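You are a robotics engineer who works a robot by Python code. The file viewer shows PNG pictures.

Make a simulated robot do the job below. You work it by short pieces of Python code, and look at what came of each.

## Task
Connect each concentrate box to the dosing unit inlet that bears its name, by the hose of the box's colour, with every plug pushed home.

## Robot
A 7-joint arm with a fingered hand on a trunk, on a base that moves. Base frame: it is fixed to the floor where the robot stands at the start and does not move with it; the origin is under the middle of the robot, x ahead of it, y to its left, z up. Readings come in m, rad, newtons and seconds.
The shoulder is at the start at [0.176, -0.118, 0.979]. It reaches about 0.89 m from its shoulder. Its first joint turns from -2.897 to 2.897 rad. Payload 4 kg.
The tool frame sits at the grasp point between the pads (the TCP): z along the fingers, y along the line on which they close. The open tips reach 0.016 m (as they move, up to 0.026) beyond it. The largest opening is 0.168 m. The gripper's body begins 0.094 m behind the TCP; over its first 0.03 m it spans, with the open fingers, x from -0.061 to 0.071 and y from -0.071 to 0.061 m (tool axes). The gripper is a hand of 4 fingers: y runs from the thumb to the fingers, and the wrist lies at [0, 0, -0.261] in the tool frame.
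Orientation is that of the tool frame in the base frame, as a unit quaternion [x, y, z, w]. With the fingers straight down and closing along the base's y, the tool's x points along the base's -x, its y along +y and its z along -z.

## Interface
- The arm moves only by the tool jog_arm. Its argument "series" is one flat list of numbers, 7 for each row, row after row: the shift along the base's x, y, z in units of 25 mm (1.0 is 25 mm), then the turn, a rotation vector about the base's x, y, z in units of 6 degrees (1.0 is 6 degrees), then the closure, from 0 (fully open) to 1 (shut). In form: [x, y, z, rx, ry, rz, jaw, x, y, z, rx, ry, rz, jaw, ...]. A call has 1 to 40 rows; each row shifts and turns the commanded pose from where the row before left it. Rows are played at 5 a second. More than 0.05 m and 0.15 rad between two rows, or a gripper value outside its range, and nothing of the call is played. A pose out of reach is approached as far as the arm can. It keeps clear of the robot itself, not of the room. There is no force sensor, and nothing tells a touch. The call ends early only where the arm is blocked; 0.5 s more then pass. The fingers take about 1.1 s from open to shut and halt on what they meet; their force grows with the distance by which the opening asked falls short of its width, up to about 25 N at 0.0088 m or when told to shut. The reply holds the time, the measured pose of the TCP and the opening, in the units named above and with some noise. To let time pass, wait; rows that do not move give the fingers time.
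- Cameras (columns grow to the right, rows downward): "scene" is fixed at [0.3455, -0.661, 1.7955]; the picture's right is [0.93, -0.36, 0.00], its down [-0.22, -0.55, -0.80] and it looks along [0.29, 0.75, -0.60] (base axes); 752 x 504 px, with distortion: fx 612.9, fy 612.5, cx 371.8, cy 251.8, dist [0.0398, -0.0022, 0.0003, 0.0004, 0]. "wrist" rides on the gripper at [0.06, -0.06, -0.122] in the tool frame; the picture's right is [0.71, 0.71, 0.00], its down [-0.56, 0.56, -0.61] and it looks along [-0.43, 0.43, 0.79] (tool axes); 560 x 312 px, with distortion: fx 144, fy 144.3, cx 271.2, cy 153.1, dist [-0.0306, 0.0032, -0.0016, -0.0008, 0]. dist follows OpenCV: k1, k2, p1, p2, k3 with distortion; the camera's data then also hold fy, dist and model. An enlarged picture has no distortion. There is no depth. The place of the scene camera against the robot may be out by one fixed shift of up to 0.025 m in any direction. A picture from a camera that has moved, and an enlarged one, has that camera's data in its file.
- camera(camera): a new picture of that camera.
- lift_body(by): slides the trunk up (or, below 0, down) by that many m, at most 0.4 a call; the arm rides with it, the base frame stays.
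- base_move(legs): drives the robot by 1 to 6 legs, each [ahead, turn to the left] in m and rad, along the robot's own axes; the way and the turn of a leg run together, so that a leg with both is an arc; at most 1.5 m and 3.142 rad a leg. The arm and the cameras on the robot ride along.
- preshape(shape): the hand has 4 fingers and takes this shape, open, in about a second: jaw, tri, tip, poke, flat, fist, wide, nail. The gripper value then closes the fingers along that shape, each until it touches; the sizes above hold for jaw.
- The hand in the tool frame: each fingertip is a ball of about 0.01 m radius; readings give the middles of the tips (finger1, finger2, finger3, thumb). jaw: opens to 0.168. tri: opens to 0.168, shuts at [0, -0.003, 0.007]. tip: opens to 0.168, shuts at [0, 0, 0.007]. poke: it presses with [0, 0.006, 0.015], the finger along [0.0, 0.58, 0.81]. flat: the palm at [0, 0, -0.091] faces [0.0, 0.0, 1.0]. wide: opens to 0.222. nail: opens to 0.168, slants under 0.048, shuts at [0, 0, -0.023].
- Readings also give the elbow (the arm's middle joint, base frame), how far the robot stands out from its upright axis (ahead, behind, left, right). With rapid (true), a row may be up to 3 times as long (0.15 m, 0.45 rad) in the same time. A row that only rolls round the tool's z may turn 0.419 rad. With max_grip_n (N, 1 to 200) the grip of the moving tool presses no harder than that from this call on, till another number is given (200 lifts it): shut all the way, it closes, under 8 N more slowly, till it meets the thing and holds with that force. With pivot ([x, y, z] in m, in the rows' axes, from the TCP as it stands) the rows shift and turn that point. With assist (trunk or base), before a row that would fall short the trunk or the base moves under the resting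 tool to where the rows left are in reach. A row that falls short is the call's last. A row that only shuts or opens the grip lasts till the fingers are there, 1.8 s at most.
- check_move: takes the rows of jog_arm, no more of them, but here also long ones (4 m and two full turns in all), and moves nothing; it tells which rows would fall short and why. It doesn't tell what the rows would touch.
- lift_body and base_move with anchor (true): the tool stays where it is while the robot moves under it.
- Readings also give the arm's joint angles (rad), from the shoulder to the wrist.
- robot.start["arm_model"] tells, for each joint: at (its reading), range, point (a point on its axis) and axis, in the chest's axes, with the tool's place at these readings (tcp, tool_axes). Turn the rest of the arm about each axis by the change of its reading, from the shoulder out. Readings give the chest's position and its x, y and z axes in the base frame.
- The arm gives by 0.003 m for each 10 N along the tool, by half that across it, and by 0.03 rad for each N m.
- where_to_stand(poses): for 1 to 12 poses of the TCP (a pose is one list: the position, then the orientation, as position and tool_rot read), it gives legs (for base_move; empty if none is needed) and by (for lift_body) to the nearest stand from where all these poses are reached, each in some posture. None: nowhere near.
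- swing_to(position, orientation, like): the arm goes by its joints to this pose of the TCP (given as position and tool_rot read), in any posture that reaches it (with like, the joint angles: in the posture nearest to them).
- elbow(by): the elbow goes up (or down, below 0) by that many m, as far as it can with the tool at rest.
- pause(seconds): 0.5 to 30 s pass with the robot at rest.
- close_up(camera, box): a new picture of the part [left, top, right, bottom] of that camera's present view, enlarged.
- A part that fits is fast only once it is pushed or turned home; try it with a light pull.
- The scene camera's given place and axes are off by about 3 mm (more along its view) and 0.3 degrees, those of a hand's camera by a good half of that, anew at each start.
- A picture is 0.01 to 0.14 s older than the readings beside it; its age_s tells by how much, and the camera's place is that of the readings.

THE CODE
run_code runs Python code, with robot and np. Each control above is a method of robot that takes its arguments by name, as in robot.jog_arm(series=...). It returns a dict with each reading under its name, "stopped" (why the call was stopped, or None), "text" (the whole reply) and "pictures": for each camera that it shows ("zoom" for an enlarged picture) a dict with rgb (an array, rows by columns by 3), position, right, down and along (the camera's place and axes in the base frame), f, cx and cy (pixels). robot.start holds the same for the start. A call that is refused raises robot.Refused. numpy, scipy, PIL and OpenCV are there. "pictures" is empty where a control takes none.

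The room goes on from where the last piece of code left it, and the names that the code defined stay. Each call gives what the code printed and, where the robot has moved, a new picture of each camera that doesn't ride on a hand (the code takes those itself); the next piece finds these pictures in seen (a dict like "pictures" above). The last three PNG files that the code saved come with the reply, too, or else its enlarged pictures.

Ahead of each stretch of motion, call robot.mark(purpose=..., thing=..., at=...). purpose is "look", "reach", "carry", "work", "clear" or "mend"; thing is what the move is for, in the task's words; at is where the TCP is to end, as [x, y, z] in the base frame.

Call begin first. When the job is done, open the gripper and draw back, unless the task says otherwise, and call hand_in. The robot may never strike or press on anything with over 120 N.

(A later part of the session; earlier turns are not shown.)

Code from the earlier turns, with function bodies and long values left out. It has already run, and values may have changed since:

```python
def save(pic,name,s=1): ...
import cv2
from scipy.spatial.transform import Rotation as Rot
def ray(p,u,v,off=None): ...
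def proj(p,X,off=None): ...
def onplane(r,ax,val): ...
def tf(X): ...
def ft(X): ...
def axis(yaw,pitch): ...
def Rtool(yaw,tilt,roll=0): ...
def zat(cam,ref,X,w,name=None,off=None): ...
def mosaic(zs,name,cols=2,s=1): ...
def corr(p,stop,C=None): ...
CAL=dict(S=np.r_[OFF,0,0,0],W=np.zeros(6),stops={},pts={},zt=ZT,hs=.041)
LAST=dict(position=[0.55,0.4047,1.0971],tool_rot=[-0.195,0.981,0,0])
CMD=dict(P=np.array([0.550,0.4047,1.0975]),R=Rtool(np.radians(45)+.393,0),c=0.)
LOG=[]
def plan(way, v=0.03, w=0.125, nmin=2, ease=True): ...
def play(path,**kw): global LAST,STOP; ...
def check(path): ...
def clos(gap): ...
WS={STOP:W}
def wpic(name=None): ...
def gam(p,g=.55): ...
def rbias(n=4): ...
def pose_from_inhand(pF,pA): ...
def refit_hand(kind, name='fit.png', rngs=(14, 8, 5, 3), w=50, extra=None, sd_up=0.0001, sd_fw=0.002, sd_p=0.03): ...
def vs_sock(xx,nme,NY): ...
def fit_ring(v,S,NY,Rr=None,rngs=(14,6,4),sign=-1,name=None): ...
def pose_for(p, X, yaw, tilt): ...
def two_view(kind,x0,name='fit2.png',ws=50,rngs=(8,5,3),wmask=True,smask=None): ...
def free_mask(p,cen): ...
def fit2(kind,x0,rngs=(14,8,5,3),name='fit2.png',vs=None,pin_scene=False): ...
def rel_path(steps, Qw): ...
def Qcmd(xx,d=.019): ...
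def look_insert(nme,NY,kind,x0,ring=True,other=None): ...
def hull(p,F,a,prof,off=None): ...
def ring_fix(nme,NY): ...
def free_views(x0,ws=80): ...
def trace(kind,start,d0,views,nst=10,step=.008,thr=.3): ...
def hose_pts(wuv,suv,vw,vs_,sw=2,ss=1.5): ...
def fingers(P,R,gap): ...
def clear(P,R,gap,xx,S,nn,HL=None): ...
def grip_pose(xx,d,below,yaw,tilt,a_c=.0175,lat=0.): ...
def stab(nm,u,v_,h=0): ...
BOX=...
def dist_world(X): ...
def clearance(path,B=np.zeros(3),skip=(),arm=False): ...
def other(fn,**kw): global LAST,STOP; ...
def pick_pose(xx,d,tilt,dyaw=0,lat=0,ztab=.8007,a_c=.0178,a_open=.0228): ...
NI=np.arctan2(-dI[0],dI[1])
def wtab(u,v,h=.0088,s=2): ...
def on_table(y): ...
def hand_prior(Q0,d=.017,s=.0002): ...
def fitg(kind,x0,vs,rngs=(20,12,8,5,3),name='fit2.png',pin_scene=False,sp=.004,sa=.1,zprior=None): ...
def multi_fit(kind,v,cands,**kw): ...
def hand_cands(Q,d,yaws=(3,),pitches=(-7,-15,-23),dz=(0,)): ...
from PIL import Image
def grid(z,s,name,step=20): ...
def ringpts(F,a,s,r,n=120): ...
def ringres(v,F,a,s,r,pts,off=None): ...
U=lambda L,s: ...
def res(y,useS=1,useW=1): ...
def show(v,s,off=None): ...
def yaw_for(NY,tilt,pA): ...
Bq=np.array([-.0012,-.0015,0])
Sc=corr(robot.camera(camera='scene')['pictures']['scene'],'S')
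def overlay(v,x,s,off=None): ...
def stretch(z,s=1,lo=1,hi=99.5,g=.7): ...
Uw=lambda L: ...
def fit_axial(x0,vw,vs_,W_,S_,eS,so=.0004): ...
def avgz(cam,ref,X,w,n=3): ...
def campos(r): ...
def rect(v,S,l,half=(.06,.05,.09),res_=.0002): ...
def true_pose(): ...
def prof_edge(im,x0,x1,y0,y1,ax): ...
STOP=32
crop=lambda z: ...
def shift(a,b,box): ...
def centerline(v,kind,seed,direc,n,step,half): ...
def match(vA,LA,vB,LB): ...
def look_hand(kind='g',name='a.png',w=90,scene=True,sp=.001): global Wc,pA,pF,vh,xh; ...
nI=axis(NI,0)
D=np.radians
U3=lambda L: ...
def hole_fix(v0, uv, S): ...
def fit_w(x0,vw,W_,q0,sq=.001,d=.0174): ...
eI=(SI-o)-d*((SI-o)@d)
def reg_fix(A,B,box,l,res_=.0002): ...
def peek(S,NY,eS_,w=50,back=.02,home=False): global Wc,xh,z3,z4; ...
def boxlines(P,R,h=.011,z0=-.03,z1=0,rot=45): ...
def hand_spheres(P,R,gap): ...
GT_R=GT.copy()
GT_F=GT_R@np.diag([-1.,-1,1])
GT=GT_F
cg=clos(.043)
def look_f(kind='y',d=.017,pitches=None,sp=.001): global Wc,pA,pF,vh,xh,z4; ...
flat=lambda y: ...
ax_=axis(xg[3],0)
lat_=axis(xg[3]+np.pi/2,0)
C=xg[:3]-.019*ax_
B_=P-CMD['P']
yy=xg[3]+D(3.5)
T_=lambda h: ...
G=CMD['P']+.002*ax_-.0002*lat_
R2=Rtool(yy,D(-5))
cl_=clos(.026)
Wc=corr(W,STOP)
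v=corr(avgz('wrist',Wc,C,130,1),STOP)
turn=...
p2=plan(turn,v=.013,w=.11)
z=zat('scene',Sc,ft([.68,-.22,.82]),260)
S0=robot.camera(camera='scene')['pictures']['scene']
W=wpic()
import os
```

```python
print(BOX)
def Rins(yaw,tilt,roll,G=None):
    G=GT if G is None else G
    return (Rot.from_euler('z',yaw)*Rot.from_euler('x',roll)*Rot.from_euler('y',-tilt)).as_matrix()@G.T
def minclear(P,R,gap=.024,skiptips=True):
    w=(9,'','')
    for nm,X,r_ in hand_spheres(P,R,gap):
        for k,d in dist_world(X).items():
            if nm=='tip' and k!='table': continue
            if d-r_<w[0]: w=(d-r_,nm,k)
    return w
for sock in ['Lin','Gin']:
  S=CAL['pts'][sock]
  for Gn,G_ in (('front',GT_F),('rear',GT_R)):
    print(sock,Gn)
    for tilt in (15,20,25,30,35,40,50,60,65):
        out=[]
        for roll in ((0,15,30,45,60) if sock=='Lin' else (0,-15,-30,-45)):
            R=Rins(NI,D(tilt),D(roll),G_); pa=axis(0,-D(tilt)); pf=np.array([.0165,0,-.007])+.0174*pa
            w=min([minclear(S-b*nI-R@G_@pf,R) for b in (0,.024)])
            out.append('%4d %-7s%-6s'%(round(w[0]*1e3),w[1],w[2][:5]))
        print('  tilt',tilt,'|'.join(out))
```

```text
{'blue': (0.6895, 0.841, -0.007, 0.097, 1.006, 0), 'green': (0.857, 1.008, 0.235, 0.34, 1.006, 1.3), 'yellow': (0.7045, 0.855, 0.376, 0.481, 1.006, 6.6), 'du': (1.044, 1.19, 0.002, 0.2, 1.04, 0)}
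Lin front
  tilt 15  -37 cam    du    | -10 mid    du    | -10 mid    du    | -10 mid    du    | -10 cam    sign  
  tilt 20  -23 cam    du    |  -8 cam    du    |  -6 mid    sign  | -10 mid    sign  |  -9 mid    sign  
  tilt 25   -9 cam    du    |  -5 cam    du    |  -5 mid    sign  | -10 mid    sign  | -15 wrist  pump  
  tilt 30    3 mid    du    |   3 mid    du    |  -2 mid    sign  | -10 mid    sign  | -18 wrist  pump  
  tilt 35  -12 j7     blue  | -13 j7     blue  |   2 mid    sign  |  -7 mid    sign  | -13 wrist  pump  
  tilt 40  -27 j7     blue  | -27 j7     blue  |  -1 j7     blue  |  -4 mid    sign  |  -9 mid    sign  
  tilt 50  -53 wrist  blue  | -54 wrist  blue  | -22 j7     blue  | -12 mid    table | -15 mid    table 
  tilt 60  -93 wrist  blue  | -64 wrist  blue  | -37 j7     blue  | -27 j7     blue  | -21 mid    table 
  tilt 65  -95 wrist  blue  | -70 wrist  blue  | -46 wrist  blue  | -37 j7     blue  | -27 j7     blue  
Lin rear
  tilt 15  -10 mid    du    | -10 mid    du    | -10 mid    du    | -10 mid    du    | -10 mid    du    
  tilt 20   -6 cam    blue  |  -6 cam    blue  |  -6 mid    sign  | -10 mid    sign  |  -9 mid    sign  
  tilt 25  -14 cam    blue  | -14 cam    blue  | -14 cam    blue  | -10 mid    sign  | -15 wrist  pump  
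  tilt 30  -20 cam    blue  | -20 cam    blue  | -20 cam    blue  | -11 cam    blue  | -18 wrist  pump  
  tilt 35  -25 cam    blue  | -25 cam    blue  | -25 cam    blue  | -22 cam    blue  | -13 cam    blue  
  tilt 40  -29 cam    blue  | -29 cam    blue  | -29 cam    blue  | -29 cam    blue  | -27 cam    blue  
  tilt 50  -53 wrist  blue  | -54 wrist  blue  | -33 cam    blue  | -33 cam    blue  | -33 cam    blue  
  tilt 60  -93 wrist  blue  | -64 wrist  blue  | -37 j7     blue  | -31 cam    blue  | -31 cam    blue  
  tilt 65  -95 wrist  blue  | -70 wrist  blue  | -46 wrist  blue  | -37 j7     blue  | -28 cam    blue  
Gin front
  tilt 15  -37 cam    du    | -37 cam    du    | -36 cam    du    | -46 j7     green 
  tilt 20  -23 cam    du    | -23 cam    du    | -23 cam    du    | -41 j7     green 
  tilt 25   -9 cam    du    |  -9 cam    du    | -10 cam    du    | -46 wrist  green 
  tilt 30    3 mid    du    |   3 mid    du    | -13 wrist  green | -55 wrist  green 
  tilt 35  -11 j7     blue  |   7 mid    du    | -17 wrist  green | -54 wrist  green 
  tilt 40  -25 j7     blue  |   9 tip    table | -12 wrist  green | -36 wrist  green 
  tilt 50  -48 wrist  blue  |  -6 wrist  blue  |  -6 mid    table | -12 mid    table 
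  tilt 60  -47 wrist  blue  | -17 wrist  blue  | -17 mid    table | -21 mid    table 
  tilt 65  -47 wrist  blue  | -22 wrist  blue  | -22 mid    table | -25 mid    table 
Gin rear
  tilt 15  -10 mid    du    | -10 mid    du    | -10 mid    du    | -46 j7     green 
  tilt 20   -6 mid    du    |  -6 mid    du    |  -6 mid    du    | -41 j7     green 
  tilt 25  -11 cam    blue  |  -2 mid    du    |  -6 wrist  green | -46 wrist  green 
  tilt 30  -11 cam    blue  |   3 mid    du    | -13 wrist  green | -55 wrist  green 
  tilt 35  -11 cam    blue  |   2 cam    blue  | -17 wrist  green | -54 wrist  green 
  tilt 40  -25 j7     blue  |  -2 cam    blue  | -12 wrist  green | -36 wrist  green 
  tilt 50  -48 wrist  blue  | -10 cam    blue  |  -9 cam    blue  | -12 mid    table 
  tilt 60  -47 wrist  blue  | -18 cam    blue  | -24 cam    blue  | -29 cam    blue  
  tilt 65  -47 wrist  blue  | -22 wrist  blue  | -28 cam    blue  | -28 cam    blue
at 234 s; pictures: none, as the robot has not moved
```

```python
for st,P_,R_,Pm,Rm,r in LOG:
    t=np.array(r['fingertips']); 
    e=np.degrees(np.arccos(-R_[2,2]))
    print(st,'t%.1f'%r['time_s'],tf(P_).round(3),'tilt %.0f'%e,'gap',r['finger_gap'],'r',(np.linalg.norm(t[:,:2],axis=1)*1e3).round(1),'z',(t[:,2]*1e3).round(1),'dz %.1f'%(1e3*(Pm[2]-P_[2])))
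print(LAST['text'])
```

```text
rning: invalid value encountered in arccos
  e=np.degrees(np.arccos(-R_[2,2]))
15 t85.7 [ 0.608 -0.035  0.945] tilt nan gap 0.0439 r [31.5 31.4 31.4 30.6] z [7.2 5.8 6.6 5.7] dz 0.1
16 t89.6 [ 0.945 -0.027  0.853] tilt 0 gap 0.0439 r [31.5 31.4 31.4 30.6] z [7.2 5.8 6.6 5.7] dz 0.8
17 t91.1 [ 0.945 -0.027  0.853] tilt 0 gap 0.0439 r [31.5 31.4 31.4 30.6] z [7.2 5.8 6.6 5.7] dz -0.7
18 t92.5 [ 0.944 -0.029  0.818] tilt 2 gap 0.0441 r [31.5 31.4 31.4 30.6] z [7.2 5.8 6.6 5.7] dz 0.4
19 t94.5 [ 0.944 -0.029  0.817] tilt 2 gap 0.0309 r [12.3 21.2 21.6 16. ] z [2.  3.6 4.9 2.1] dz -1.4
20 t101.7 [0.976 0.169 0.847] tilt 11 gap 0.029 r [23.9 22.8 23.  23.4] z [6.4 5.8 6.8 5.6] dz -0.7
21 t104.5 [0.965 0.125 0.848] tilt 2 gap 0.0438 r [31.  30.9 30.9 31.6] z [7.  7.4 7.3 6.9] dz 0.3
22 t105.8 [0.97  0.12  0.817] tilt 2 gap 0.0443 r [30.6 30.9 30.9 31.3] z [6.1 7.4 7.3 6.1] dz 1.3
23 t107.0 [0.972 0.12  0.817] tilt 2 gap 0.0407 r [27.1 26.5 26.6 27.7] z [6.9 5.1 5.2 6.3] dz 0.1
24 t110.0 [0.971 0.118 0.823] tilt 15 gap 0.0335 r [23.2 24.5 22.9 24.2] z [5.9 6.5 6.5 5.9] dz 0.1
25 t114.0 [0.971 0.121 0.818] tilt 2 gap 0.0277 r [19.5 23.6 24.3 21. ] z [4.8 5.3 6.7 5.6] dz 0.6
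26 t115.6 [0.971 0.119 0.822] tilt 20 gap 0.0264 r [22.2 22.9 23.  22.1] z [7.2 6.9 7.4 6.5] dz 1.6
27 t116.5 [0.97  0.117 0.824] tilt 27 gap 0.025 r [22.2 22.9 23.  22.4] z [7.2 6.9 7.4 6.7] dz 1.1
28 t117.4 [0.97  0.117 0.824] tilt 27 gap 0.0194 r [17.1 22.  23.  15.2] z [4.4 8.  7.4 6.2] dz -0.4
29 t127.4 [0.8  0.23 1.07] tilt 25 gap 0.0187 r [ 7.  18.5 21.   8.4] z [1.  5.7 5.8 1.8] dz -0.4
30 t129.3 [0.745 0.305 1.1  ] tilt 42 gap 0.018 r [ 5.5 18.5 21.4  8.4] z [0.7 5.7 6.8 1.8] dz -0.2
31 t142.9 [0.78  0.289 0.898] tilt 60 gap 0.0179 r [ 5.8 18.3 21.4  8.4] z [0.  4.8 6.8 1.8] dz -0.5
32 t144.2 [0.806 0.289 0.845] tilt 62 gap 0.0179 r [ 5.8 18.3 21.4  8.4] z [0.  4.8 6.8 1.8] dz 1.1
33 t145.6 [0.817 0.291 0.844] tilt 62 gap 0.0179 r [ 5.8 18.3 21.4  8.4] z [0.  4.8 6.8 1.8] dz 0.7
34 t147.2 [0.829 0.291 0.842] tilt 62 gap 0.0179 r [ 5.8 16.7 21.4  8.4] z [0.  4.7 6.8 1.8] dz 1.5
35 t148.5 [0.834 0.291 0.84 ] tilt 62 gap 0.0179 r [ 5.2 16.7 21.4  9.6] z [0.1 4.7 6.8 2.8] dz 1.5
36 t149.3 [0.836 0.291 0.84 ] tilt 62 gap 0.0179 r [ 5.2 16.7 21.4  9.6] z [0.1 4.7 6.8 2.8] dz 1.3
37 t150.5 [0.825 0.291 0.841] tilt 62 gap 0.018 r [ 5.2 16.7 21.4  9.6] z [0.1 4.7 6.8 2.8] dz 0.9
38 t151.6 [0.826 0.291 0.841] tilt 62 gap 0.0459 r [32.1 32.2 32.4 37.3] z [6.9 6.6 6.5 8.1] dz 0.1
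39 t154.0 [0.78  0.29  0.916] tilt 40 gap 0.0484 r [33.5 33.5 34.5 34.2] z [7.5 7.2 6.6 7. ] dz -0.4
40 t157.2 [0.734 0.299 0.818] tilt 0 gap 0.0342 r [26.3 27.  26.4 26.7] z [6.8 7.1 7.3 7.6] dz 1.4
41 t158.9 [0.734 0.299 0.817] tilt 0 gap 0.0001 r [12.1 10.9 10.9  9.9] z [10.8  9.9 10.2 10. ] dz 3.8
42 t160.8 [0.692 0.244 0.819] tilt 0 gap 0.0001 r [11.7 11.8 10.9  9.9] z [10.5  8.7 10.2 10. ] dz 1.6
43 t162.3 [0.704 0.26  0.837] tilt 1 gap 0.042 r [31.  31.3 31.5 31.5] z [7.3 7.2 6.4 7. ] dz -0.8
44 t164.6 [0.679 0.311 0.838] tilt 2 gap 0.0417 r [32.5 31.3 31.5 31.5] z [6.7 7.2 6.4 7. ] dz -0.4
45 t165.6 [0.676 0.316 0.818] tilt 2 gap 0.0417 r [32.5 31.3 31.5 29.7] z [6.7 7.2 6.4 6.6] dz 1.0
46 t166.6 [0.676 0.316 0.818] tilt 2 gap 0.0289 r [20.9 22.7 24.5 19.3] z [4.4 5.8 6.2 4.3] dz -0.6
47 t168.1 [0.678 0.313 0.824] tilt 24 gap 0.0288 r [20.5 22.7 23.5 19.3] z [4.1 5.8 6.2 4.3] dz 1.4
48 t169.7 [0.679 0.311 0.827] tilt 37 gap 0.0292 r [21.1 22.1 23.5 19.6] z [5.  5.7 6.2 4.8] dz -0.2
49 t170.8 [0.679 0.311 0.828] tilt 37 gap 0.0257 r [13.6 19.9 20.4 14.1] z [1.2 4.6 4.9 2.8] dz -0.3
50 t175.0 [0.785 0.172 0.893] tilt 31 gap 0.0239 r [14.2 19.9 21.2 14.1] z [3.5 4.6 6.1 2.8] dz -0.1
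51 t178.0 [0.973 0.168 0.838] tilt 35 gap 0.0239 r [14.2 19.9 21.2 12.6] z [3.5 4.6 6.1 3.1] dz 1.7
52 t179.3 [0.992 0.168 0.843] tilt 32 gap 0.0239 r [14.2 19.9 21.2 14.5] z [3.5 4.6 6.1 3. ] dz 1.8
53 t180.7 [1.004 0.169 0.843] tilt 32 gap 0.0239 r [14.2 19.9 21.2 14.5] z [3.5 4.6 6.1 3. ] dz 1.2
54 t182.1 [1.015 0.169 0.843] tilt 32 gap 0.0227 r [12.6 19.9 19.8 12.8] z [2.3 5.6 6.6 3.8] dz 1.1
55 t183.3 [1.024 0.169 0.843] tilt 32 gap 0.0226 r [12.6 19.9 19.8 12.8] z [2.3 5.6 6.6 3.8] dz 0.7
56 t183.9 [1.025 0.169 0.843] tilt 32 gap 0.0227 r [12.6 19.9 19.8 12.9] z [2.3 5.6 6.6 3.7] dz 0.7
57 t185.4 [1.012 0.169 0.843] tilt 32 gap 0.0226 r [12.6 18.6 21.2 13.4] z [2.3 6.3 6.4 3.2] dz 0.6
58 t187.2 [1.009 0.169 0.843] tilt 32 gap 0.0417 r [29.9 30.9 31.2 30.9] z [7.4 7.  7.2 6.8] dz -0.6
59 t190.0 [0.92 0.11 1.05] tilt 10 gap 0.0345 r [25.6 25.5 27.6 27.4] z [7.5 6.9 6.7 7.1] dz 1.4
60 t194.6 [ 0.652 -0.111  0.818] tilt 0 gap 0.0347 r [25.6 25.5 27.6 27.4] z [7.5 6.9 6.7 7.1] dz 1.3
61 t196.1 [ 0.652 -0.111  0.818] tilt 0 gap 0.0 r [12.1 11.7 11.5 13.5] z [ 8.5 10.2  9.   8.6] dz 1.8
62 t197.5 [ 0.66  -0.154  0.819] tilt 0 gap 0.0 r [ 9.5 11.1  9.4 10.2] z [8.9 9.8 8.7 8.6] dz 2.2
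63 t199.4 [ 0.662 -0.114  0.839] tilt 1 gap 0.0422 r [31.  30.3 30.5 30.7] z [7.3 6.9 7.5 7.6] dz -0.9
64 t200.9 [ 0.667 -0.094  0.818] tilt 1 gap 0.0422 r [31.  30.3 30.5 30.7] z [7.3 6.9 7.5 7.6] dz 0.5
65 t201.9 [ 0.667 -0.094  0.818] tilt 1 gap 0.0277 r [22.9 19.2 20.  23.3] z [6.5 5.8 6.1 6.6] dz 0.5
66 t204.0 [ 0.668 -0.099  0.826] tilt 35 gap 0.0262 r [21.9 22.2 22.9 22.5] z [7.3 7.4 6.8 7.1] dz 0.3
67 t205.8 [ 0.673 -0.087  0.818] tilt 1 gap 0.0425 r [30.8 31.3 30.8 30.8] z [6.7 7.  6.4 7.1] dz 1.4
68 t207.1 [ 0.673 -0.087  0.818] tilt 1 gap 0.0286 r [22.5 16.6 19.1 21.7] z [6.5 3.6 4.3 5.5] dz 1.3
69 t208.2 [ 0.673 -0.087  0.816] tilt 1 gap 0.0263 r [23.5 18.5 20.  23.3] z [6.9 5.8 4.4 5.8] dz 1.7
70 t208.8 [ 0.673 -0.087  0.816] tilt 1 gap 0.0258 r [22.9 15.4 17.3 22.4] z [7.2 6.  4.9 5.2] dz 1.4
71 t210.5 [ 0.673 -0.091  0.822] tilt 23 gap 0.0235 r [18.7 18.2 18.9 19.9] z [5.7 5.9 5.4 5.7] dz 0.1
72 t212.8 [ 0.674 -0.09   0.82 ] tilt 1 gap 0.0439 r [31.3 31.4 32.1 30.8] z [7.  7.1 6.6 6. ] dz 0.3
73 t213.5 [ 0.674 -0.09   0.817] tilt 1 gap 0.0441 r [30.  31.4 32.1 30.8] z [7.  7.1 6.6 6. ] dz 1.5
74 t214.8 [ 0.674 -0.09   0.817] tilt 1 gap 0.0312 r [24.1 21.4 22.6 24.4] z [5.4 5.2 5.7 5.5] dz 0.3
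75 t215.5 [ 0.674 -0.09   0.816] tilt 1 gap 0.0313 r [24.1 21.4 21.5 24.4] z [5.4 5.2 6.9 5.5] dz 1.7
76 t216.5 [ 0.674 -0.09   0.821] tilt 1 gap 0.031 r [24.1 21.4 21.5 24.4] z [5.4 5.2 6.9 5.5] dz 0.5
77 t217.9 [ 0.675 -0.092  0.823] tilt 16 gap 0.0312 r [24.1 21.4 21.5 24.4] z [5.4 5.2 6.9 5.5] dz 1.2
78 t219.5 [ 0.675 -0.096  0.824] tilt 33 gap 0.0281 r [21.9 22.3 21.6 22.7] z [6.  5.5 6.5 7.2] dz -0.5
79 t221.3 [ 0.678 -0.089  0.82 ] tilt 1 gap 0.0429 r [30.1 30.6 31.1 30.8] z [6.8 6.9 6.8 6.5] dz 0.5
80 t222.6 [ 0.678 -0.089  0.817] tilt 1 gap 0.0319 r [24.3 24.9 24.5 25.5] z [6.  5.8 5.7 6.3] dz 1.9
81 t224.2 [ 0.678 -0.089  0.821] tilt 1 gap 0.0308 r [24.  22.3 21.6 23.8] z [5.6 5.8 5.2 6.1] dz -0.8
82 t226.4 [ 0.679 -0.093  0.828] tilt 26 gap 0.0292 r [21.2 21.2 20.3 23. ] z [6.  6.1 6.3 6.1] dz -0.6
83 t228.0 [ 0.684 -0.087  0.82 ] tilt 2 gap 0.0438 r [31.7 30.5 31.  31.7] z [7.2 5.5 6.1 7.5] dz 1.0
84 t229.2 [ 0.684 -0.085  0.818] tilt 5 gap 0.0326 r [24.7 25.9 24.6 24.3] z [5.9 6.1 6.8 6.4] dz 0.5
85 t230.0 [ 0.684 -0.085  0.818] tilt 5 gap 0.0316 r [25.  20.8 20.5 22.7] z [5.5 5.  4.6 5.8] dz 0.0
86 t234.4 [ 0.755 -0.1    0.818] tilt 2 gap 0.0311 r [25.  20.8 20.7 22.5] z [5.5 5.  4.4 6.4] dz 2.0
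time_s: 234.4
position: [0.7367, 0.1907, 0.82]
tool_rot: [0.993, -0.112, -0.019, 0.013]
finger_gap: 0.0311
shape: jaw
fingertips: [[0.025, -0.0002, 0.0055], [0.0005, 0.0208, 0.005], [-0.0207, -0.0009, 0.0044], [0.0003, -0.0225, 0.0064]]
joint angles: [-0.634, 1.365, 0.813, 1.363, 0.065, 0.993, 1.401]
elbow: [0.5106, 0.289, 1.215]
joints allow a turn about the tool's z of: [1.571, -4.363]
trunk travel left (down, up): [-0.542, 0.048]
robot x, y, heading: [0.1621, 0.1918, 0.39]
stands out: [0.65, 0.263, 0.267, 0.287]
chest position: [0.1615, 0.1939, 1.0598]
chest axes: [[0.9247, 0.3807, -0.0002], [-0.3807, 0.9247, 0.0002], [0.0002, -0.0001, 1.0]]
at 234 s; pictures: none, as the robot has not moved
```

```python
def about(Qw,steps):
    # steps: (shift of Qw, heading(table deg), tilt deg, closure)
    q=CMD['R'].T@(Qw-CMD['P']); out=[]
    for d,h,t,c in steps:
        R=Rtool(T_(h),D(t)); out.append((Qw+np.array(d,float)-R@q,R,c))
    return out
Qp=CMD['P']+CMD['R']@GT@np.array([.0168,0,-.006]); print(tf(Qp))
c0=CMD['c']; f_=axis(T_(28),0)
path=about(Qp,[((0,0,0),14,-2,c0),((0,0,0),20,-2,c0),((0,0,0),26,-2,c0),(.0005*f_+[0,0,-.0015],28,-2,c0),(.0015*f_+[0,0,-.0035],28,-2,c0),(.002*f_+[0,0,-.0045],28,-2,c0)])
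clearance(path,Bq,arm=True); check(path)
robot.mark(purpose='mend',thing='rear yellow plug: seat the pinch deeper',at=path[-1][0].tolist())
play(path,max_grip_n=3)
pA=axis(D(6),D(2)); pF=np.array([.0168,.001,-.007])+.018*pA
look_f('y',.018,pitches=(0,6,12))
```

```text
[ 0.7713 -0.0971  0.8114]
clear mm: {'blue': (26, 'mid', 5), 'pump': (35, 'mid', 5), 'table': (-6, 'tip', 5)} [-0.62  1.36  0.82  1.37  0.06  0.96  1.09]
6 rows: every row is in reach
fingertips at the last pose, as now bent (base frame): [[0.764, 0.191, 0.807], [0.742, 0.168, 0.81], [0.72, 0.187, 0.81], [0.738, 0.212, 0.807]]
stop 87 t 236.0 stopped None pos [0.7406 0.1885 0.8171] err mm [-0.9 -1.8  3.6] rot err [-0.0023  0.0024  0.0013] gap 0.0313
  q [-0.614, 1.346, 0.81, 1.381, 0.065, 0.963, 1.087] chest [0.162, 0.1941, 1.0593] tips [[0.0222, -0.0002, 0.0044], [0.0005, 0.0208, 0.005], [-0.0207, -0.0009, 0.0044], [-0.0003, -0.023, 0.0044]]
fit [0.7596 0.2171 0.8122] [57.9 -0.6] [76, 75]
in hand: F [ 0.0356  0.0036 -0.0038] yaw 7.7 pitch 1.6
  tip along -0.0222 lat -0.0163 up -0.0001
  tip along -0.0520 lat -0.0118 up 0.0002
  tip along -0.0476 lat 0.0182 up 0.0008
  tip along -0.0177 lat 0.0154 up -0.0001
at 236 s; pictures: scene, a.png, fit2.png, b.png
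```

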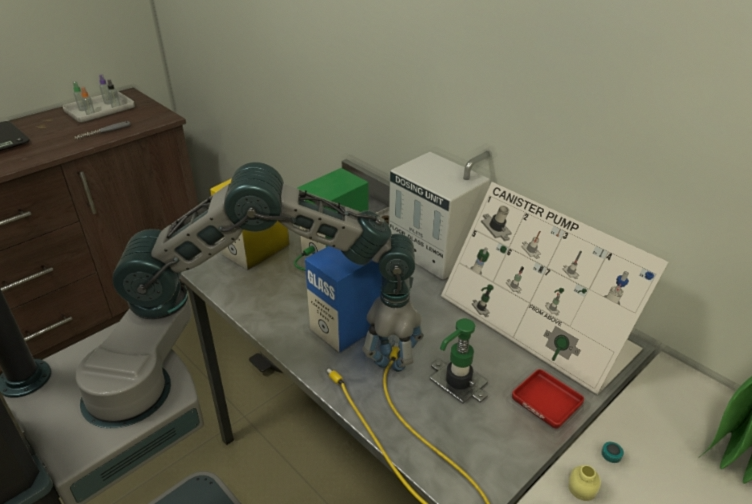

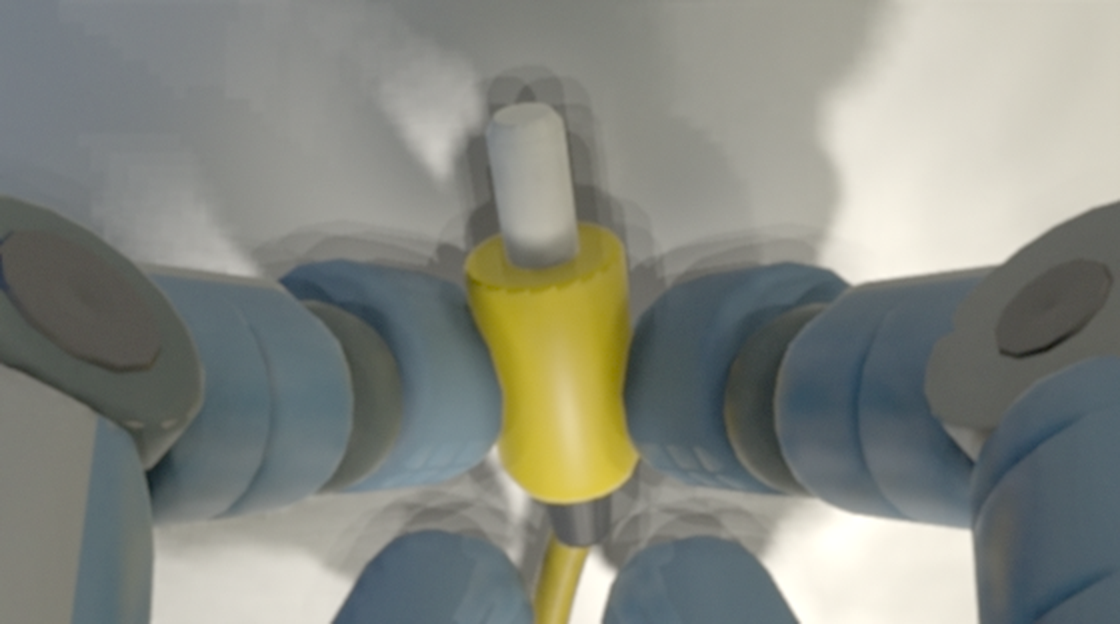

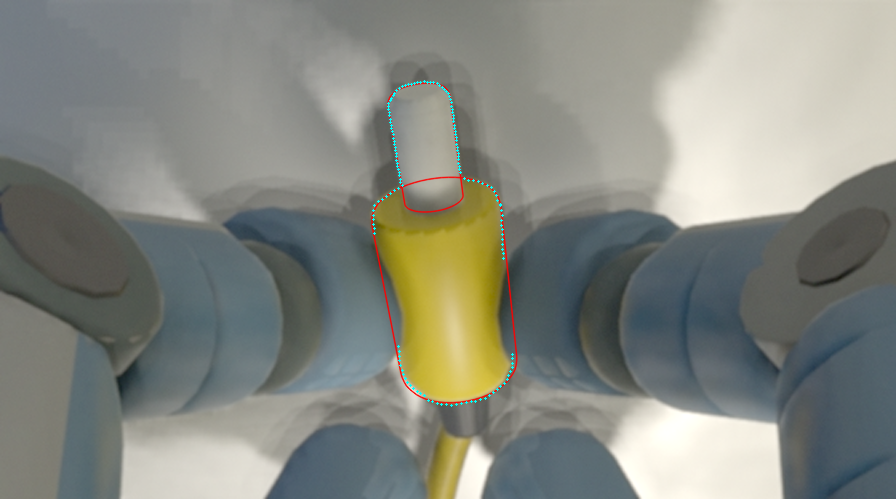

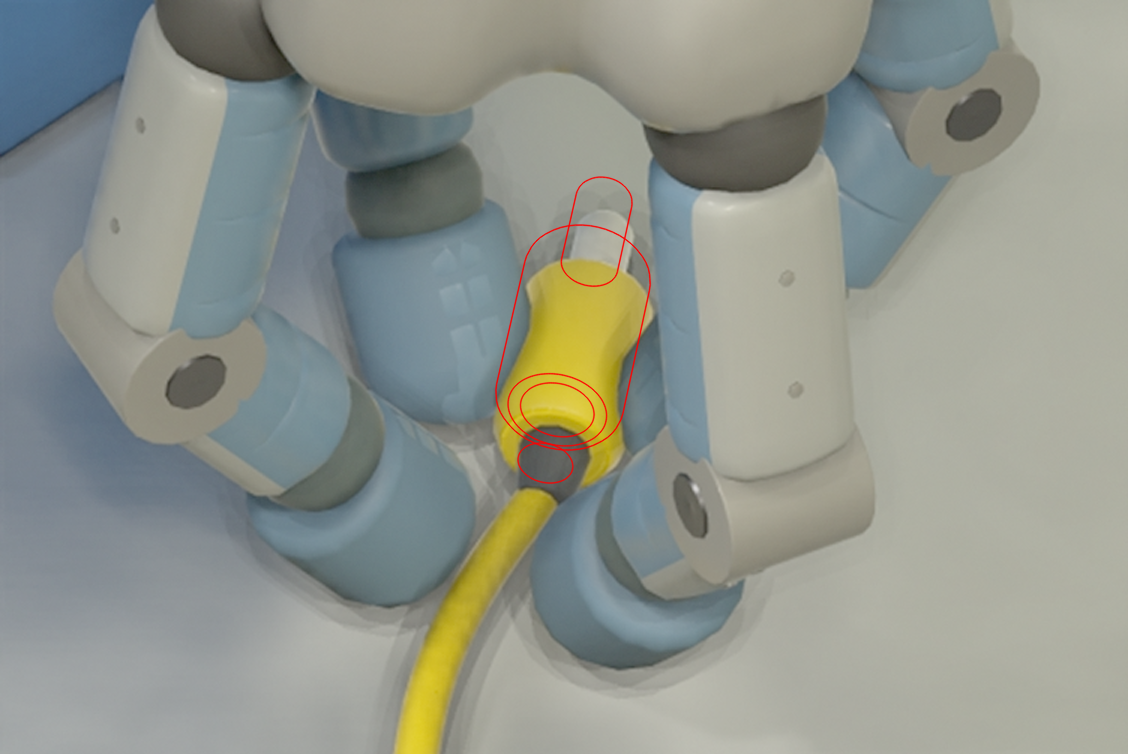

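```python
Qp=CMD['P']+CMD['R']@GT@np.array([.016,0,-.005]); c1=clos(.022)
path=about(Qp,[((0,0,0),28,-2,c1),((0,0,0),28,-2,c1),((0,0,.004),28,-1,c1),((0,0,.012),29,2,c1),((0,0,.022),31,5,c1),((0,0,.030),33,7,c1)])
robot.mark(purpose='carry',thing='rear yellow plug: lift',at=path[-1][0].tolist())
play(path,max_grip_n=8)
look_f('y',.0195,pitches=(0,8,-8))
```

```text
stop 88 t 237.6 stopped None pos [0.7421 0.1881 0.8414] err mm [-0.1 -0.8  0.4] rot err [-0.006   0.004  -0.0036] gap 0.0288
  q [-0.597, 1.454, 0.728, 1.442, -0.195, 0.948, 1.089] chest [0.1631, 0.195, 1.0596] tips [[0.0218, 0.0003, 0.0062], [0.0, 0.0157, 0.0034], [-0.014, -0.0002, 0.0034], [-0.0003, -0.0218, 0.0062]]
fit [0.7592 0.2172 0.8366] [62.9  1.9] [73, 59]
in hand: F [ 0.0343  0.0036 -0.0093] yaw 7.8 pitch -4.7
  tip along -0.0217 lat -0.0164 up 0.0016
  tip along -0.0473 lat -0.0084 up 0.0021
  tip along -0.0431 lat 0.0124 up 0.0022
  tip along -0.0175 lat 0.0145 up 0.0014
at 238 s; pictures: scene, a.png, fit2.png, b.png
```

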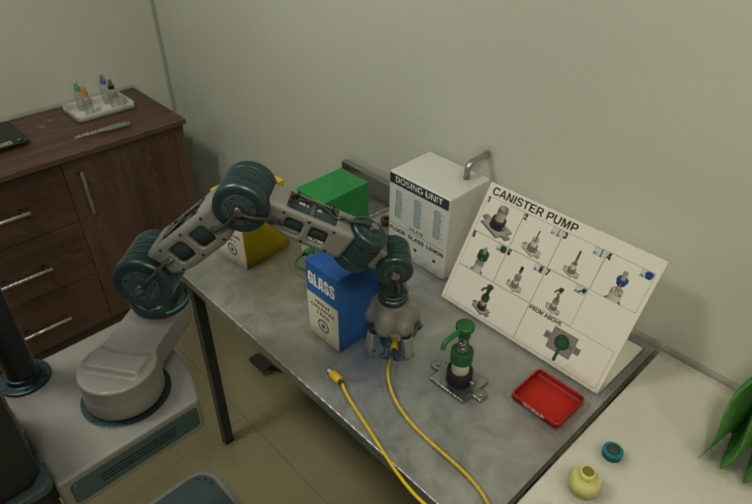

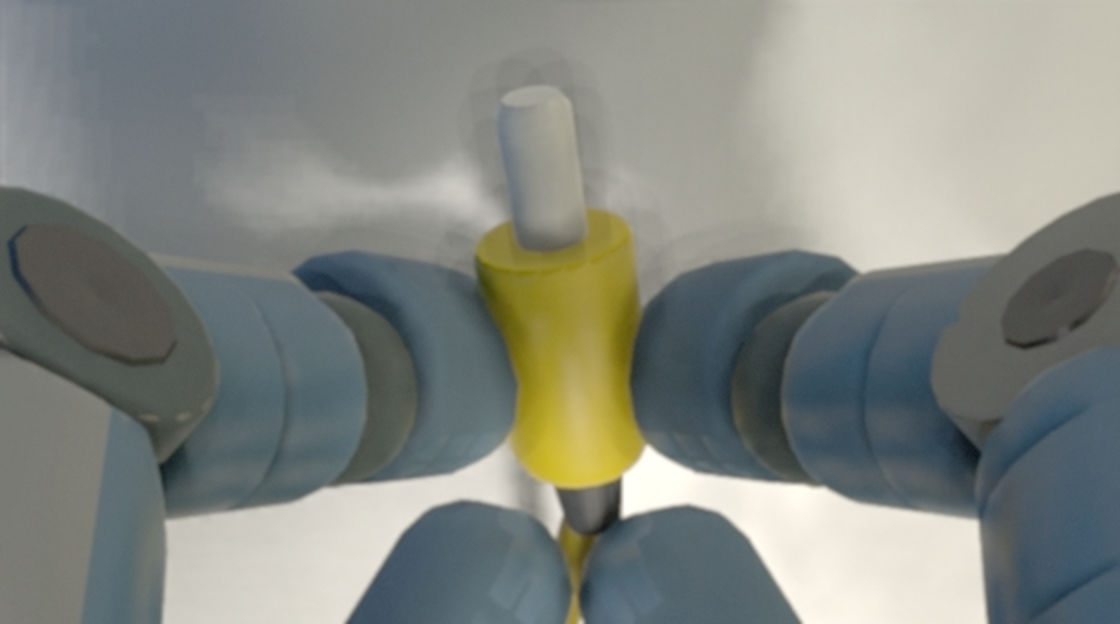

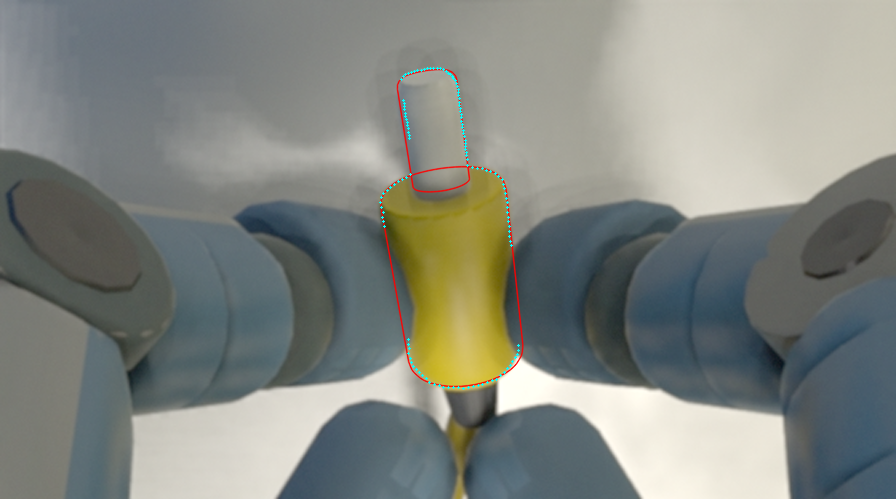

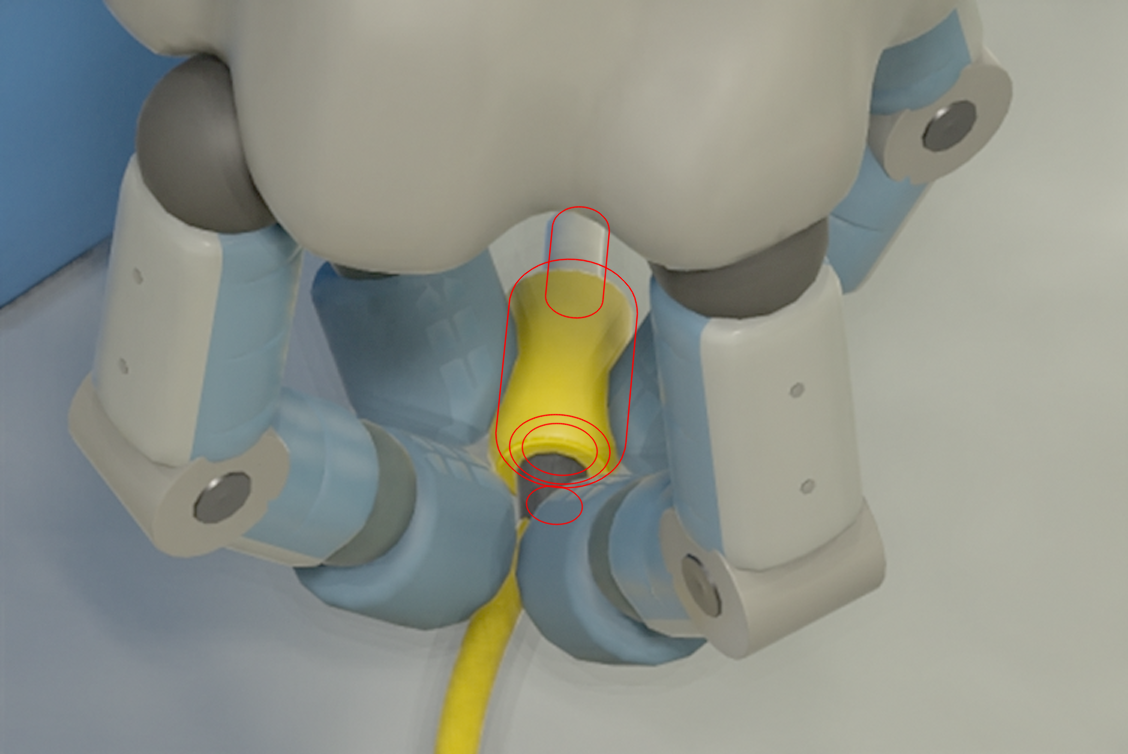

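```python
Scc=corr(Sc,'S') if False else Sc
zb=corr(avgz('scene',Sc,ft([.6895,-.007,.8007]),50,2),'S'); zt_=corr(avgz('scene',Sc,ft([.6895,-.007,1.0]),50,2),'S')
ims=[]
for z,X in ((zb,ft([.6895,-.007,.8007])),(zt_,ft([.6895,-.007,1.0]))):
    im=stretch(z,1,g=.8); p=proj(z,X); cv2.drawMarker(im,tuple(np.round(p).astype(int).tolist()),(255,0,0),cv2.MARKER_CROSS,14,1); ims.append(im); print(p)
mosaic(ims,'a.png',2)
print(Sc['position'],CAL['S'],eI)
save(gam(WS[STOP]),'w.png',2.5)
```

```text
[379.3543 251.3573]
[379.684 249.511]
[ 0.3595 -0.6589  1.7823] [ 0.014   0.0021 -0.0132  0.0002 -0.0019  0.0002] [0.0001 0.     0.0001]
at 238 s; pictures: a.png, w.png
```

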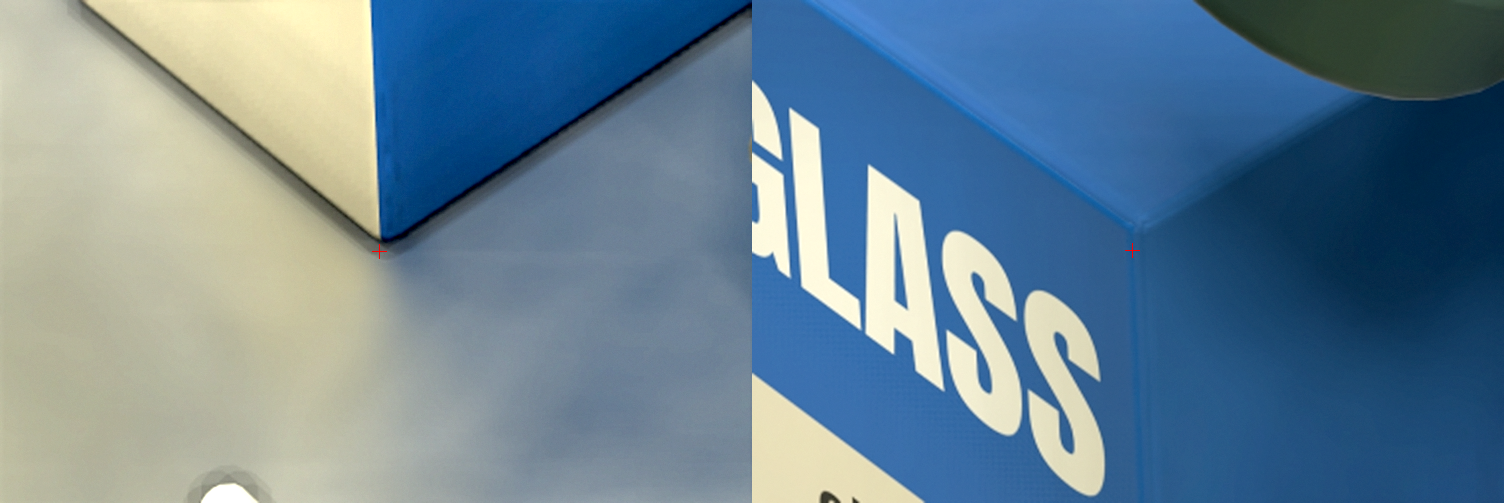

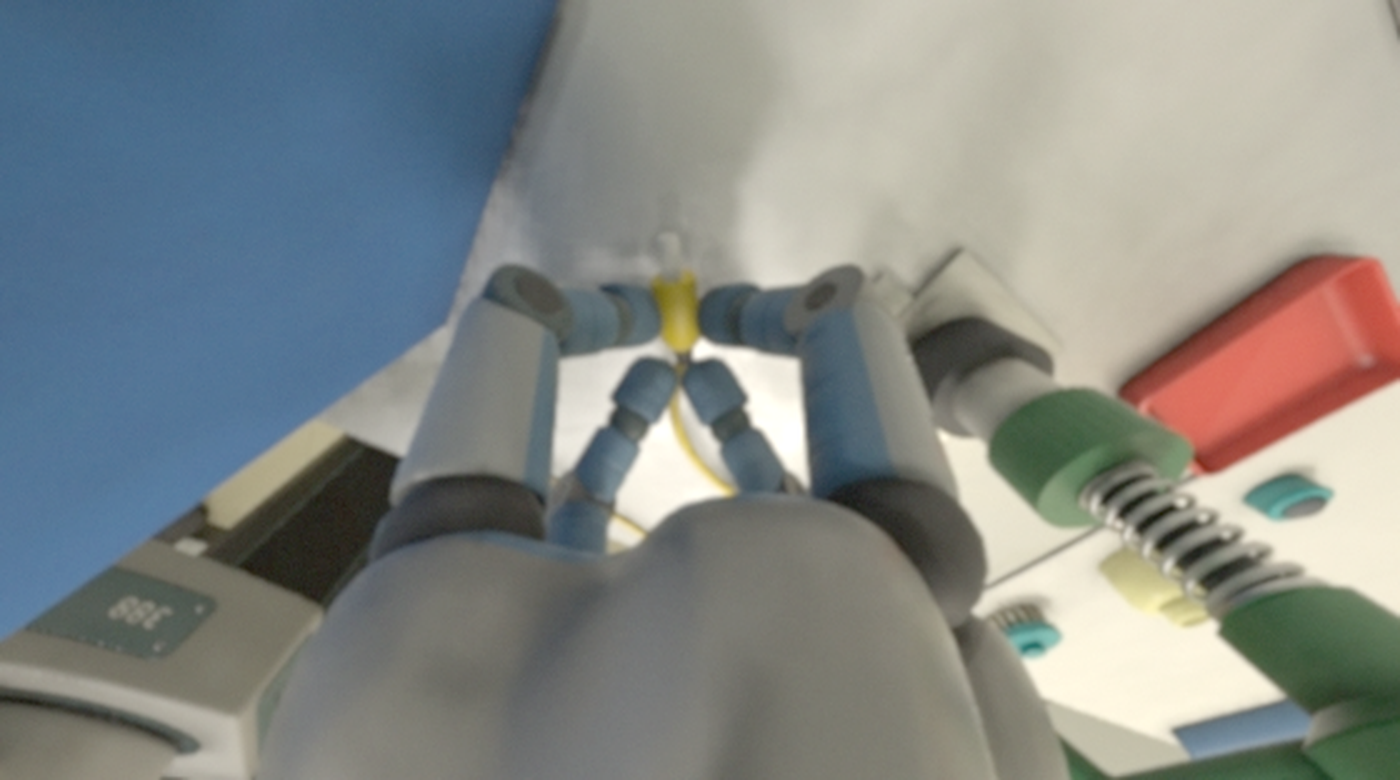

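```python
Cb=onplane(ray(zb,386,247),2,.8007); o,d=ray(zt_,387,226); s_=((Cb-o)[:2]@d[:2])/(d[:2]@d[:2]); Ct=o+s_*d; print(tf(Cb),tf(Ct))
CORNER=np.r_[Ct[:2],1.004]
pQ=np.array([.0152,.001,-.0065])
def tcp_for(Q,h,t,p=None,B=Bq): return np.array(Q)-Rtool(T_(h),D(t))@GT@(pQ if p is None else p)-B
Qe=CORNER+.009*axis(T_(45),0)+[0,0,.0102+.008]
G=tcp_for(Qe,38,4); print(tf(G))
path=plan([(ft([.75,-.10,.93]),T_(35),D(10),c1),(ft([.725,-.075,1.012]),T_(37),D(10),c1),(ft([.70,-.035,1.034]),T_(38),D(6),c1),(G,T_(38),D(4),c1)],v=.022)
clearance(path,Bq,arm=True); check(path)
```

```text
[ 0.6908 -0.007   0.8007] [ 0.6909 -0.0071  1.0034]
[ 0.6872 -0.0102  1.0276]
clear mm: {'blue': (5, 'tip', 13), 'pump': (31, 'mid', 0), 'table': (31, 'tip', 0)} [-0.75  1.58  0.19  1.59 -0.32  1.35  1.18]
14 rows: every row is in reach
fingertips at the last pose, as now bent (base frame): [[0.66, 0.255, 1.023], [0.643, 0.235, 1.024], [0.625, 0.246, 1.024], [0.633, 0.271, 1.023]]
at 238 s; pictures: scene
```

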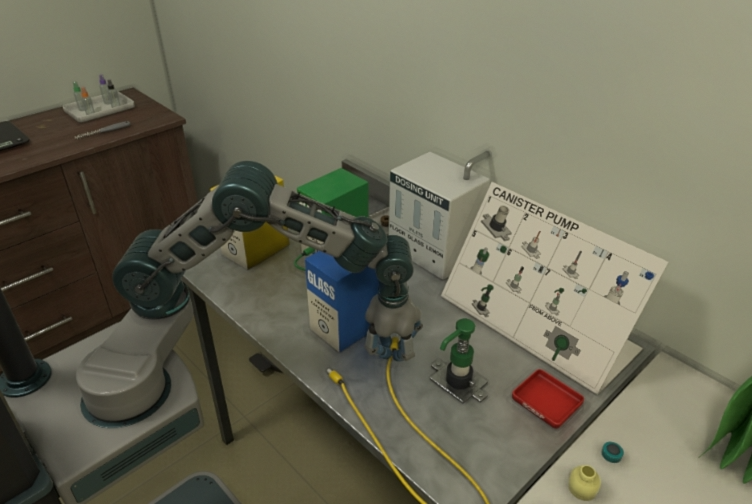

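```python
ext=[(tcp_for(Qe-[0,0,.008],38,t),Rtool(T_(38),D(t)),c1) for t in (8,14,20,26,32,36)]
check(path+ext); clearance(path+ext,Bq,arm=True)
robot.mark(purpose='carry',thing='rear yellow plug to the blue box corner, to lean it in the pinch',at=G.tolist())
play(path,max_grip_n=8)
look_f('y',.0195,pitches=(0,8,-8,16))
save(gam(WS[STOP]),'a.png',2.5)
```

```text
20 rows: every row is in reach
fingertips at the last pose, as now bent (base frame): [[0.66, 0.255, 1.015], [0.644, 0.237, 1.002], [0.627, 0.248, 1.003], [0.633, 0.27, 1.015]]
clear mm: {'blue': (-3, 'tip', 14), 'pump': (31, 'mid', 0), 'table': (31, 'tip', 0)} [-0.43  1.81  0.22  1.87 -1.25  0.99  1.42]
stop 89 t 240.9 stopped None pos [0.638  0.2484 1.0289] err mm [-2.1 -1.8  1.3] rot err [-0.0041  0.0039  0.0016] gap 0.0271
  q [-0.726, 1.552, 0.166, 1.597, -0.318, 1.365, 1.18] chest [0.1623, 0.1951, 1.0556] tips [[0.02, 0.0005, 0.0053], [0.0003, 0.0111, 0.0015], [-0.0116, -0.0008, 0.0032], [-0.0002, -0.0202, 0.0054]]
fit [0.6513 0.2814 1.0316] [66.9 28.4] [16, 54]
in hand: F [0.0346 0.004  0.0008] yaw 6.4 pitch 24.7
  tip along -0.0233 lat -0.0161 up 0.0041
  tip along -0.0404 lat -0.0072 up 0.0160
  tip along -0.0394 lat 0.0095 up 0.0136
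  tip along -0.0200 lat 0.0126 up 0.0022
at 243 s; pictures: scene, fit2.png, b.png, a.png
```

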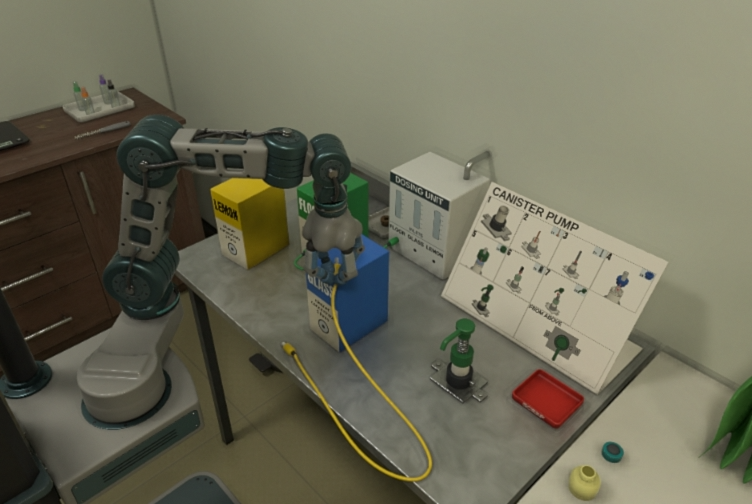

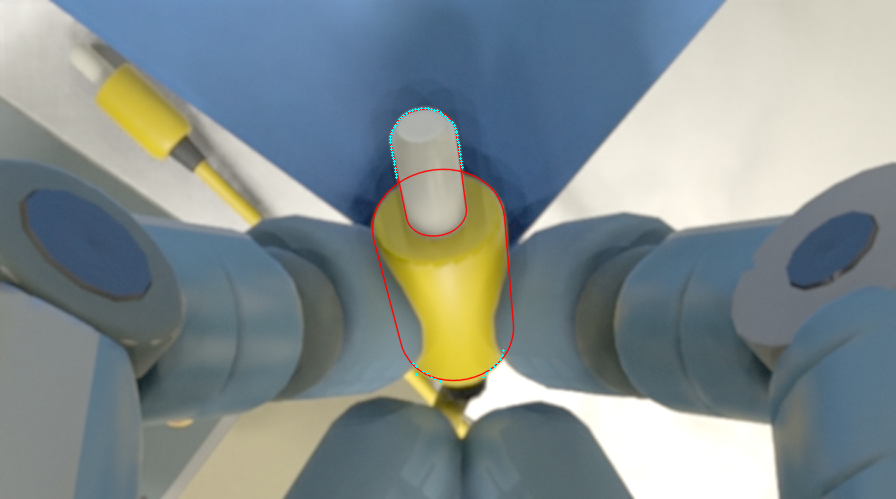

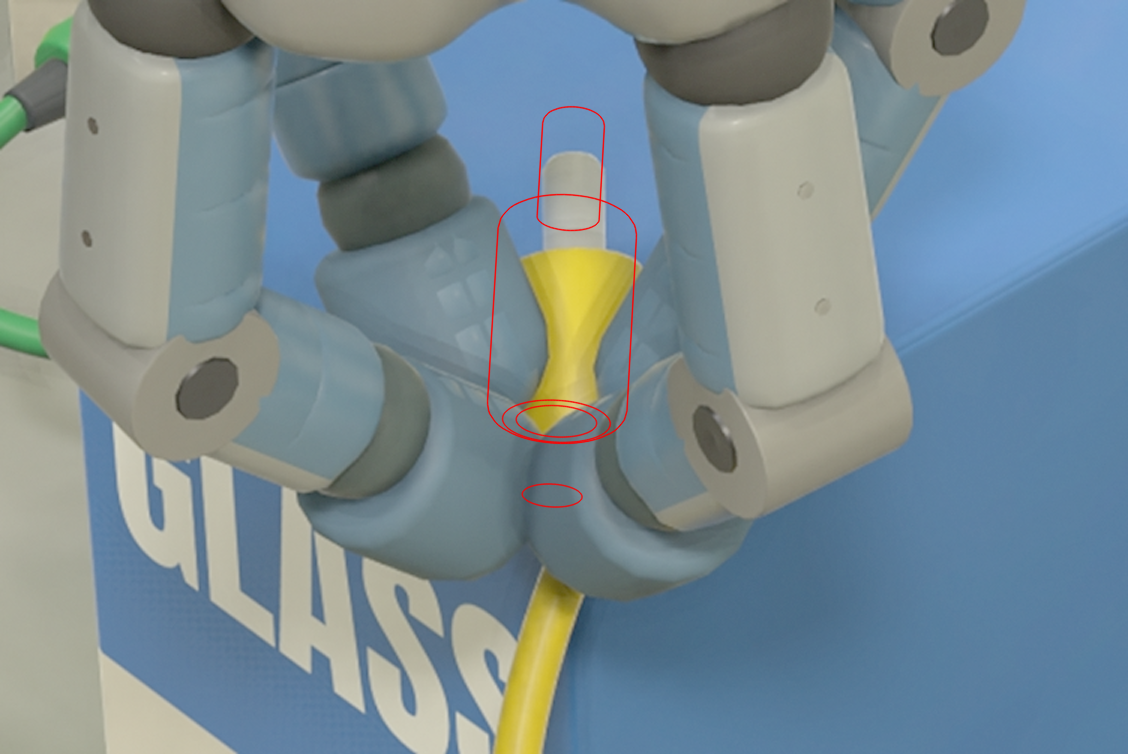

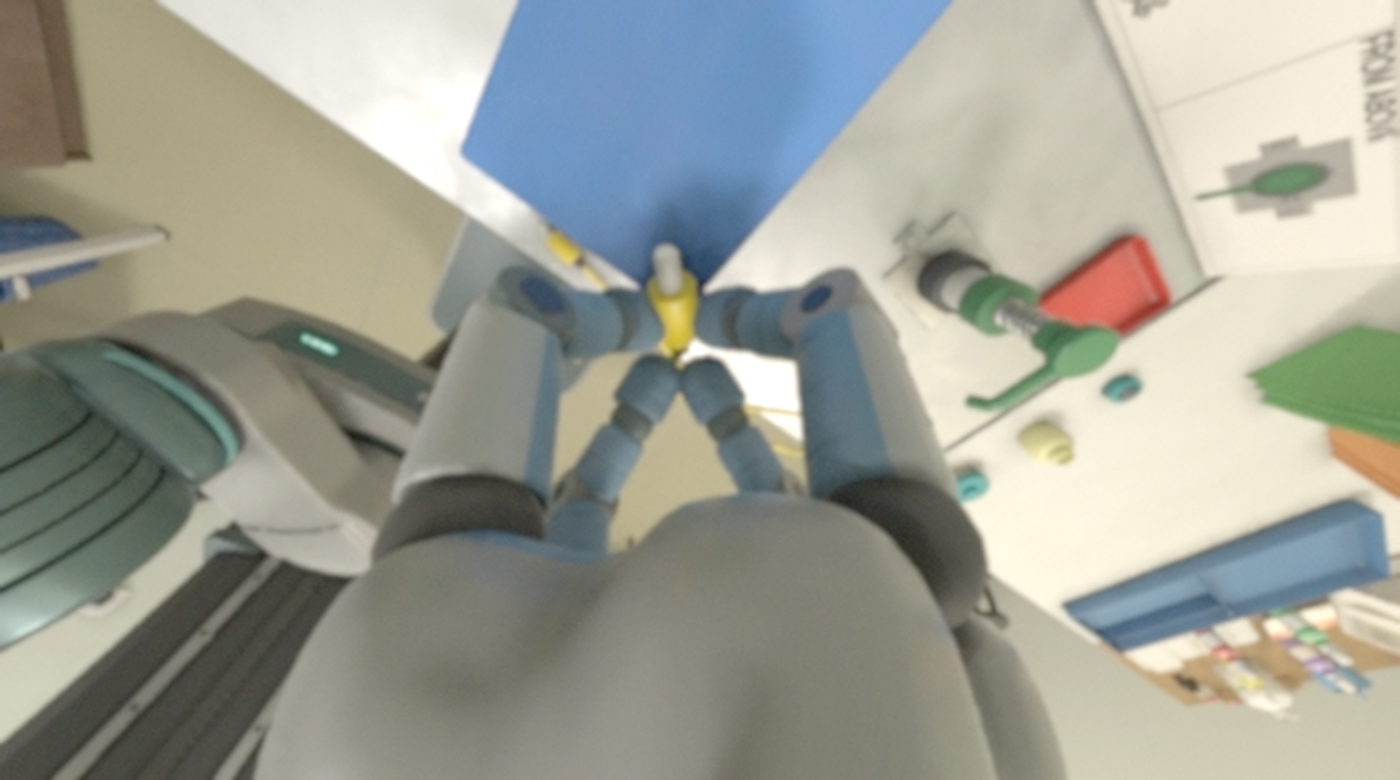

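```python
f_=axis(T_(45),0); l_=axis(T_(135),0); P_=CMD['P'].copy(); R_=CMD['R'].copy()
robot.mark(purpose='mend',thing='rear yellow plug: rest it on the box top and re-seat it',at=(P_+.006*f_-[0,0,.0125]).tolist())
play([(P_+.002*f_-.0007*l_-[0,0,.004],R_,c1),(P_+.004*f_-.0012*l_-[0,0,.0075],R_,c1)],max_grip_n=8)
play([(P_+.005*f_-.0012*l_-[0,0,.0095],R_,c1),(P_+.0055*f_-.0012*l_-[0,0,.0112],R_,c1),(P_+.006*f_-.0012*l_-[0,0,.0125],R_,c1)],max_grip_n=3.5)
pA=axis(D(7),D(0)); pF=np.array([.0155,.001,-.007])+.0195*pA
look_f('y',.0195,pitches=(0,8,-8,16))
```

```text
stop 90 t 243.5 stopped None pos [0.64   0.2513 1.0271] err mm [-2.8 -2.2  7. ] rot err [-0.0069 -0.0045 -0.0007] gap 0.0246
  q [-0.731, 1.546, 0.169, 1.6, -0.309, 1.349, 1.182] chest [0.161, 0.1944, 1.0554] tips [[0.0166, 0.0, 0.0044], [0.0004, 0.0129, 0.0028], [-0.0123, 0.0002, 0.0027], [0.0001, -0.0183, 0.0046]]
stop 91 t 244.8 stopped None pos [0.6413 0.2527 1.0259] err mm [-2.3 -2.6 10.8] rot err [-0.0019 -0.0121  0.0034] gap 0.0247
  q [-0.731, 1.546, 0.171, 1.604, -0.314, 1.34, 1.183] chest [0.16, 0.1937, 1.0544] tips [[0.0166, 0.0, 0.0044], [-0.0001, 0.0146, 0.0039], [-0.0143, 0.0001, 0.0041], [0.0005, -0.0195, 0.005]]
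fit [0.6562 0.287  1.025 ] [71.7 16.2] [13, 66]
in hand: F [ 0.037   0.0039 -0.0033] yaw 11.0 pitch 12.1
  tip along -0.0274 lat -0.0104 up 0.0050
  tip along -0.0483 lat -0.0046 up 0.0099
  tip along -0.0443 lat 0.0153 up 0.0083
  tip along -0.0205 lat 0.0138 up 0.0023
at 245 s; pictures: scene, a.png, fit2.png, b.png
```

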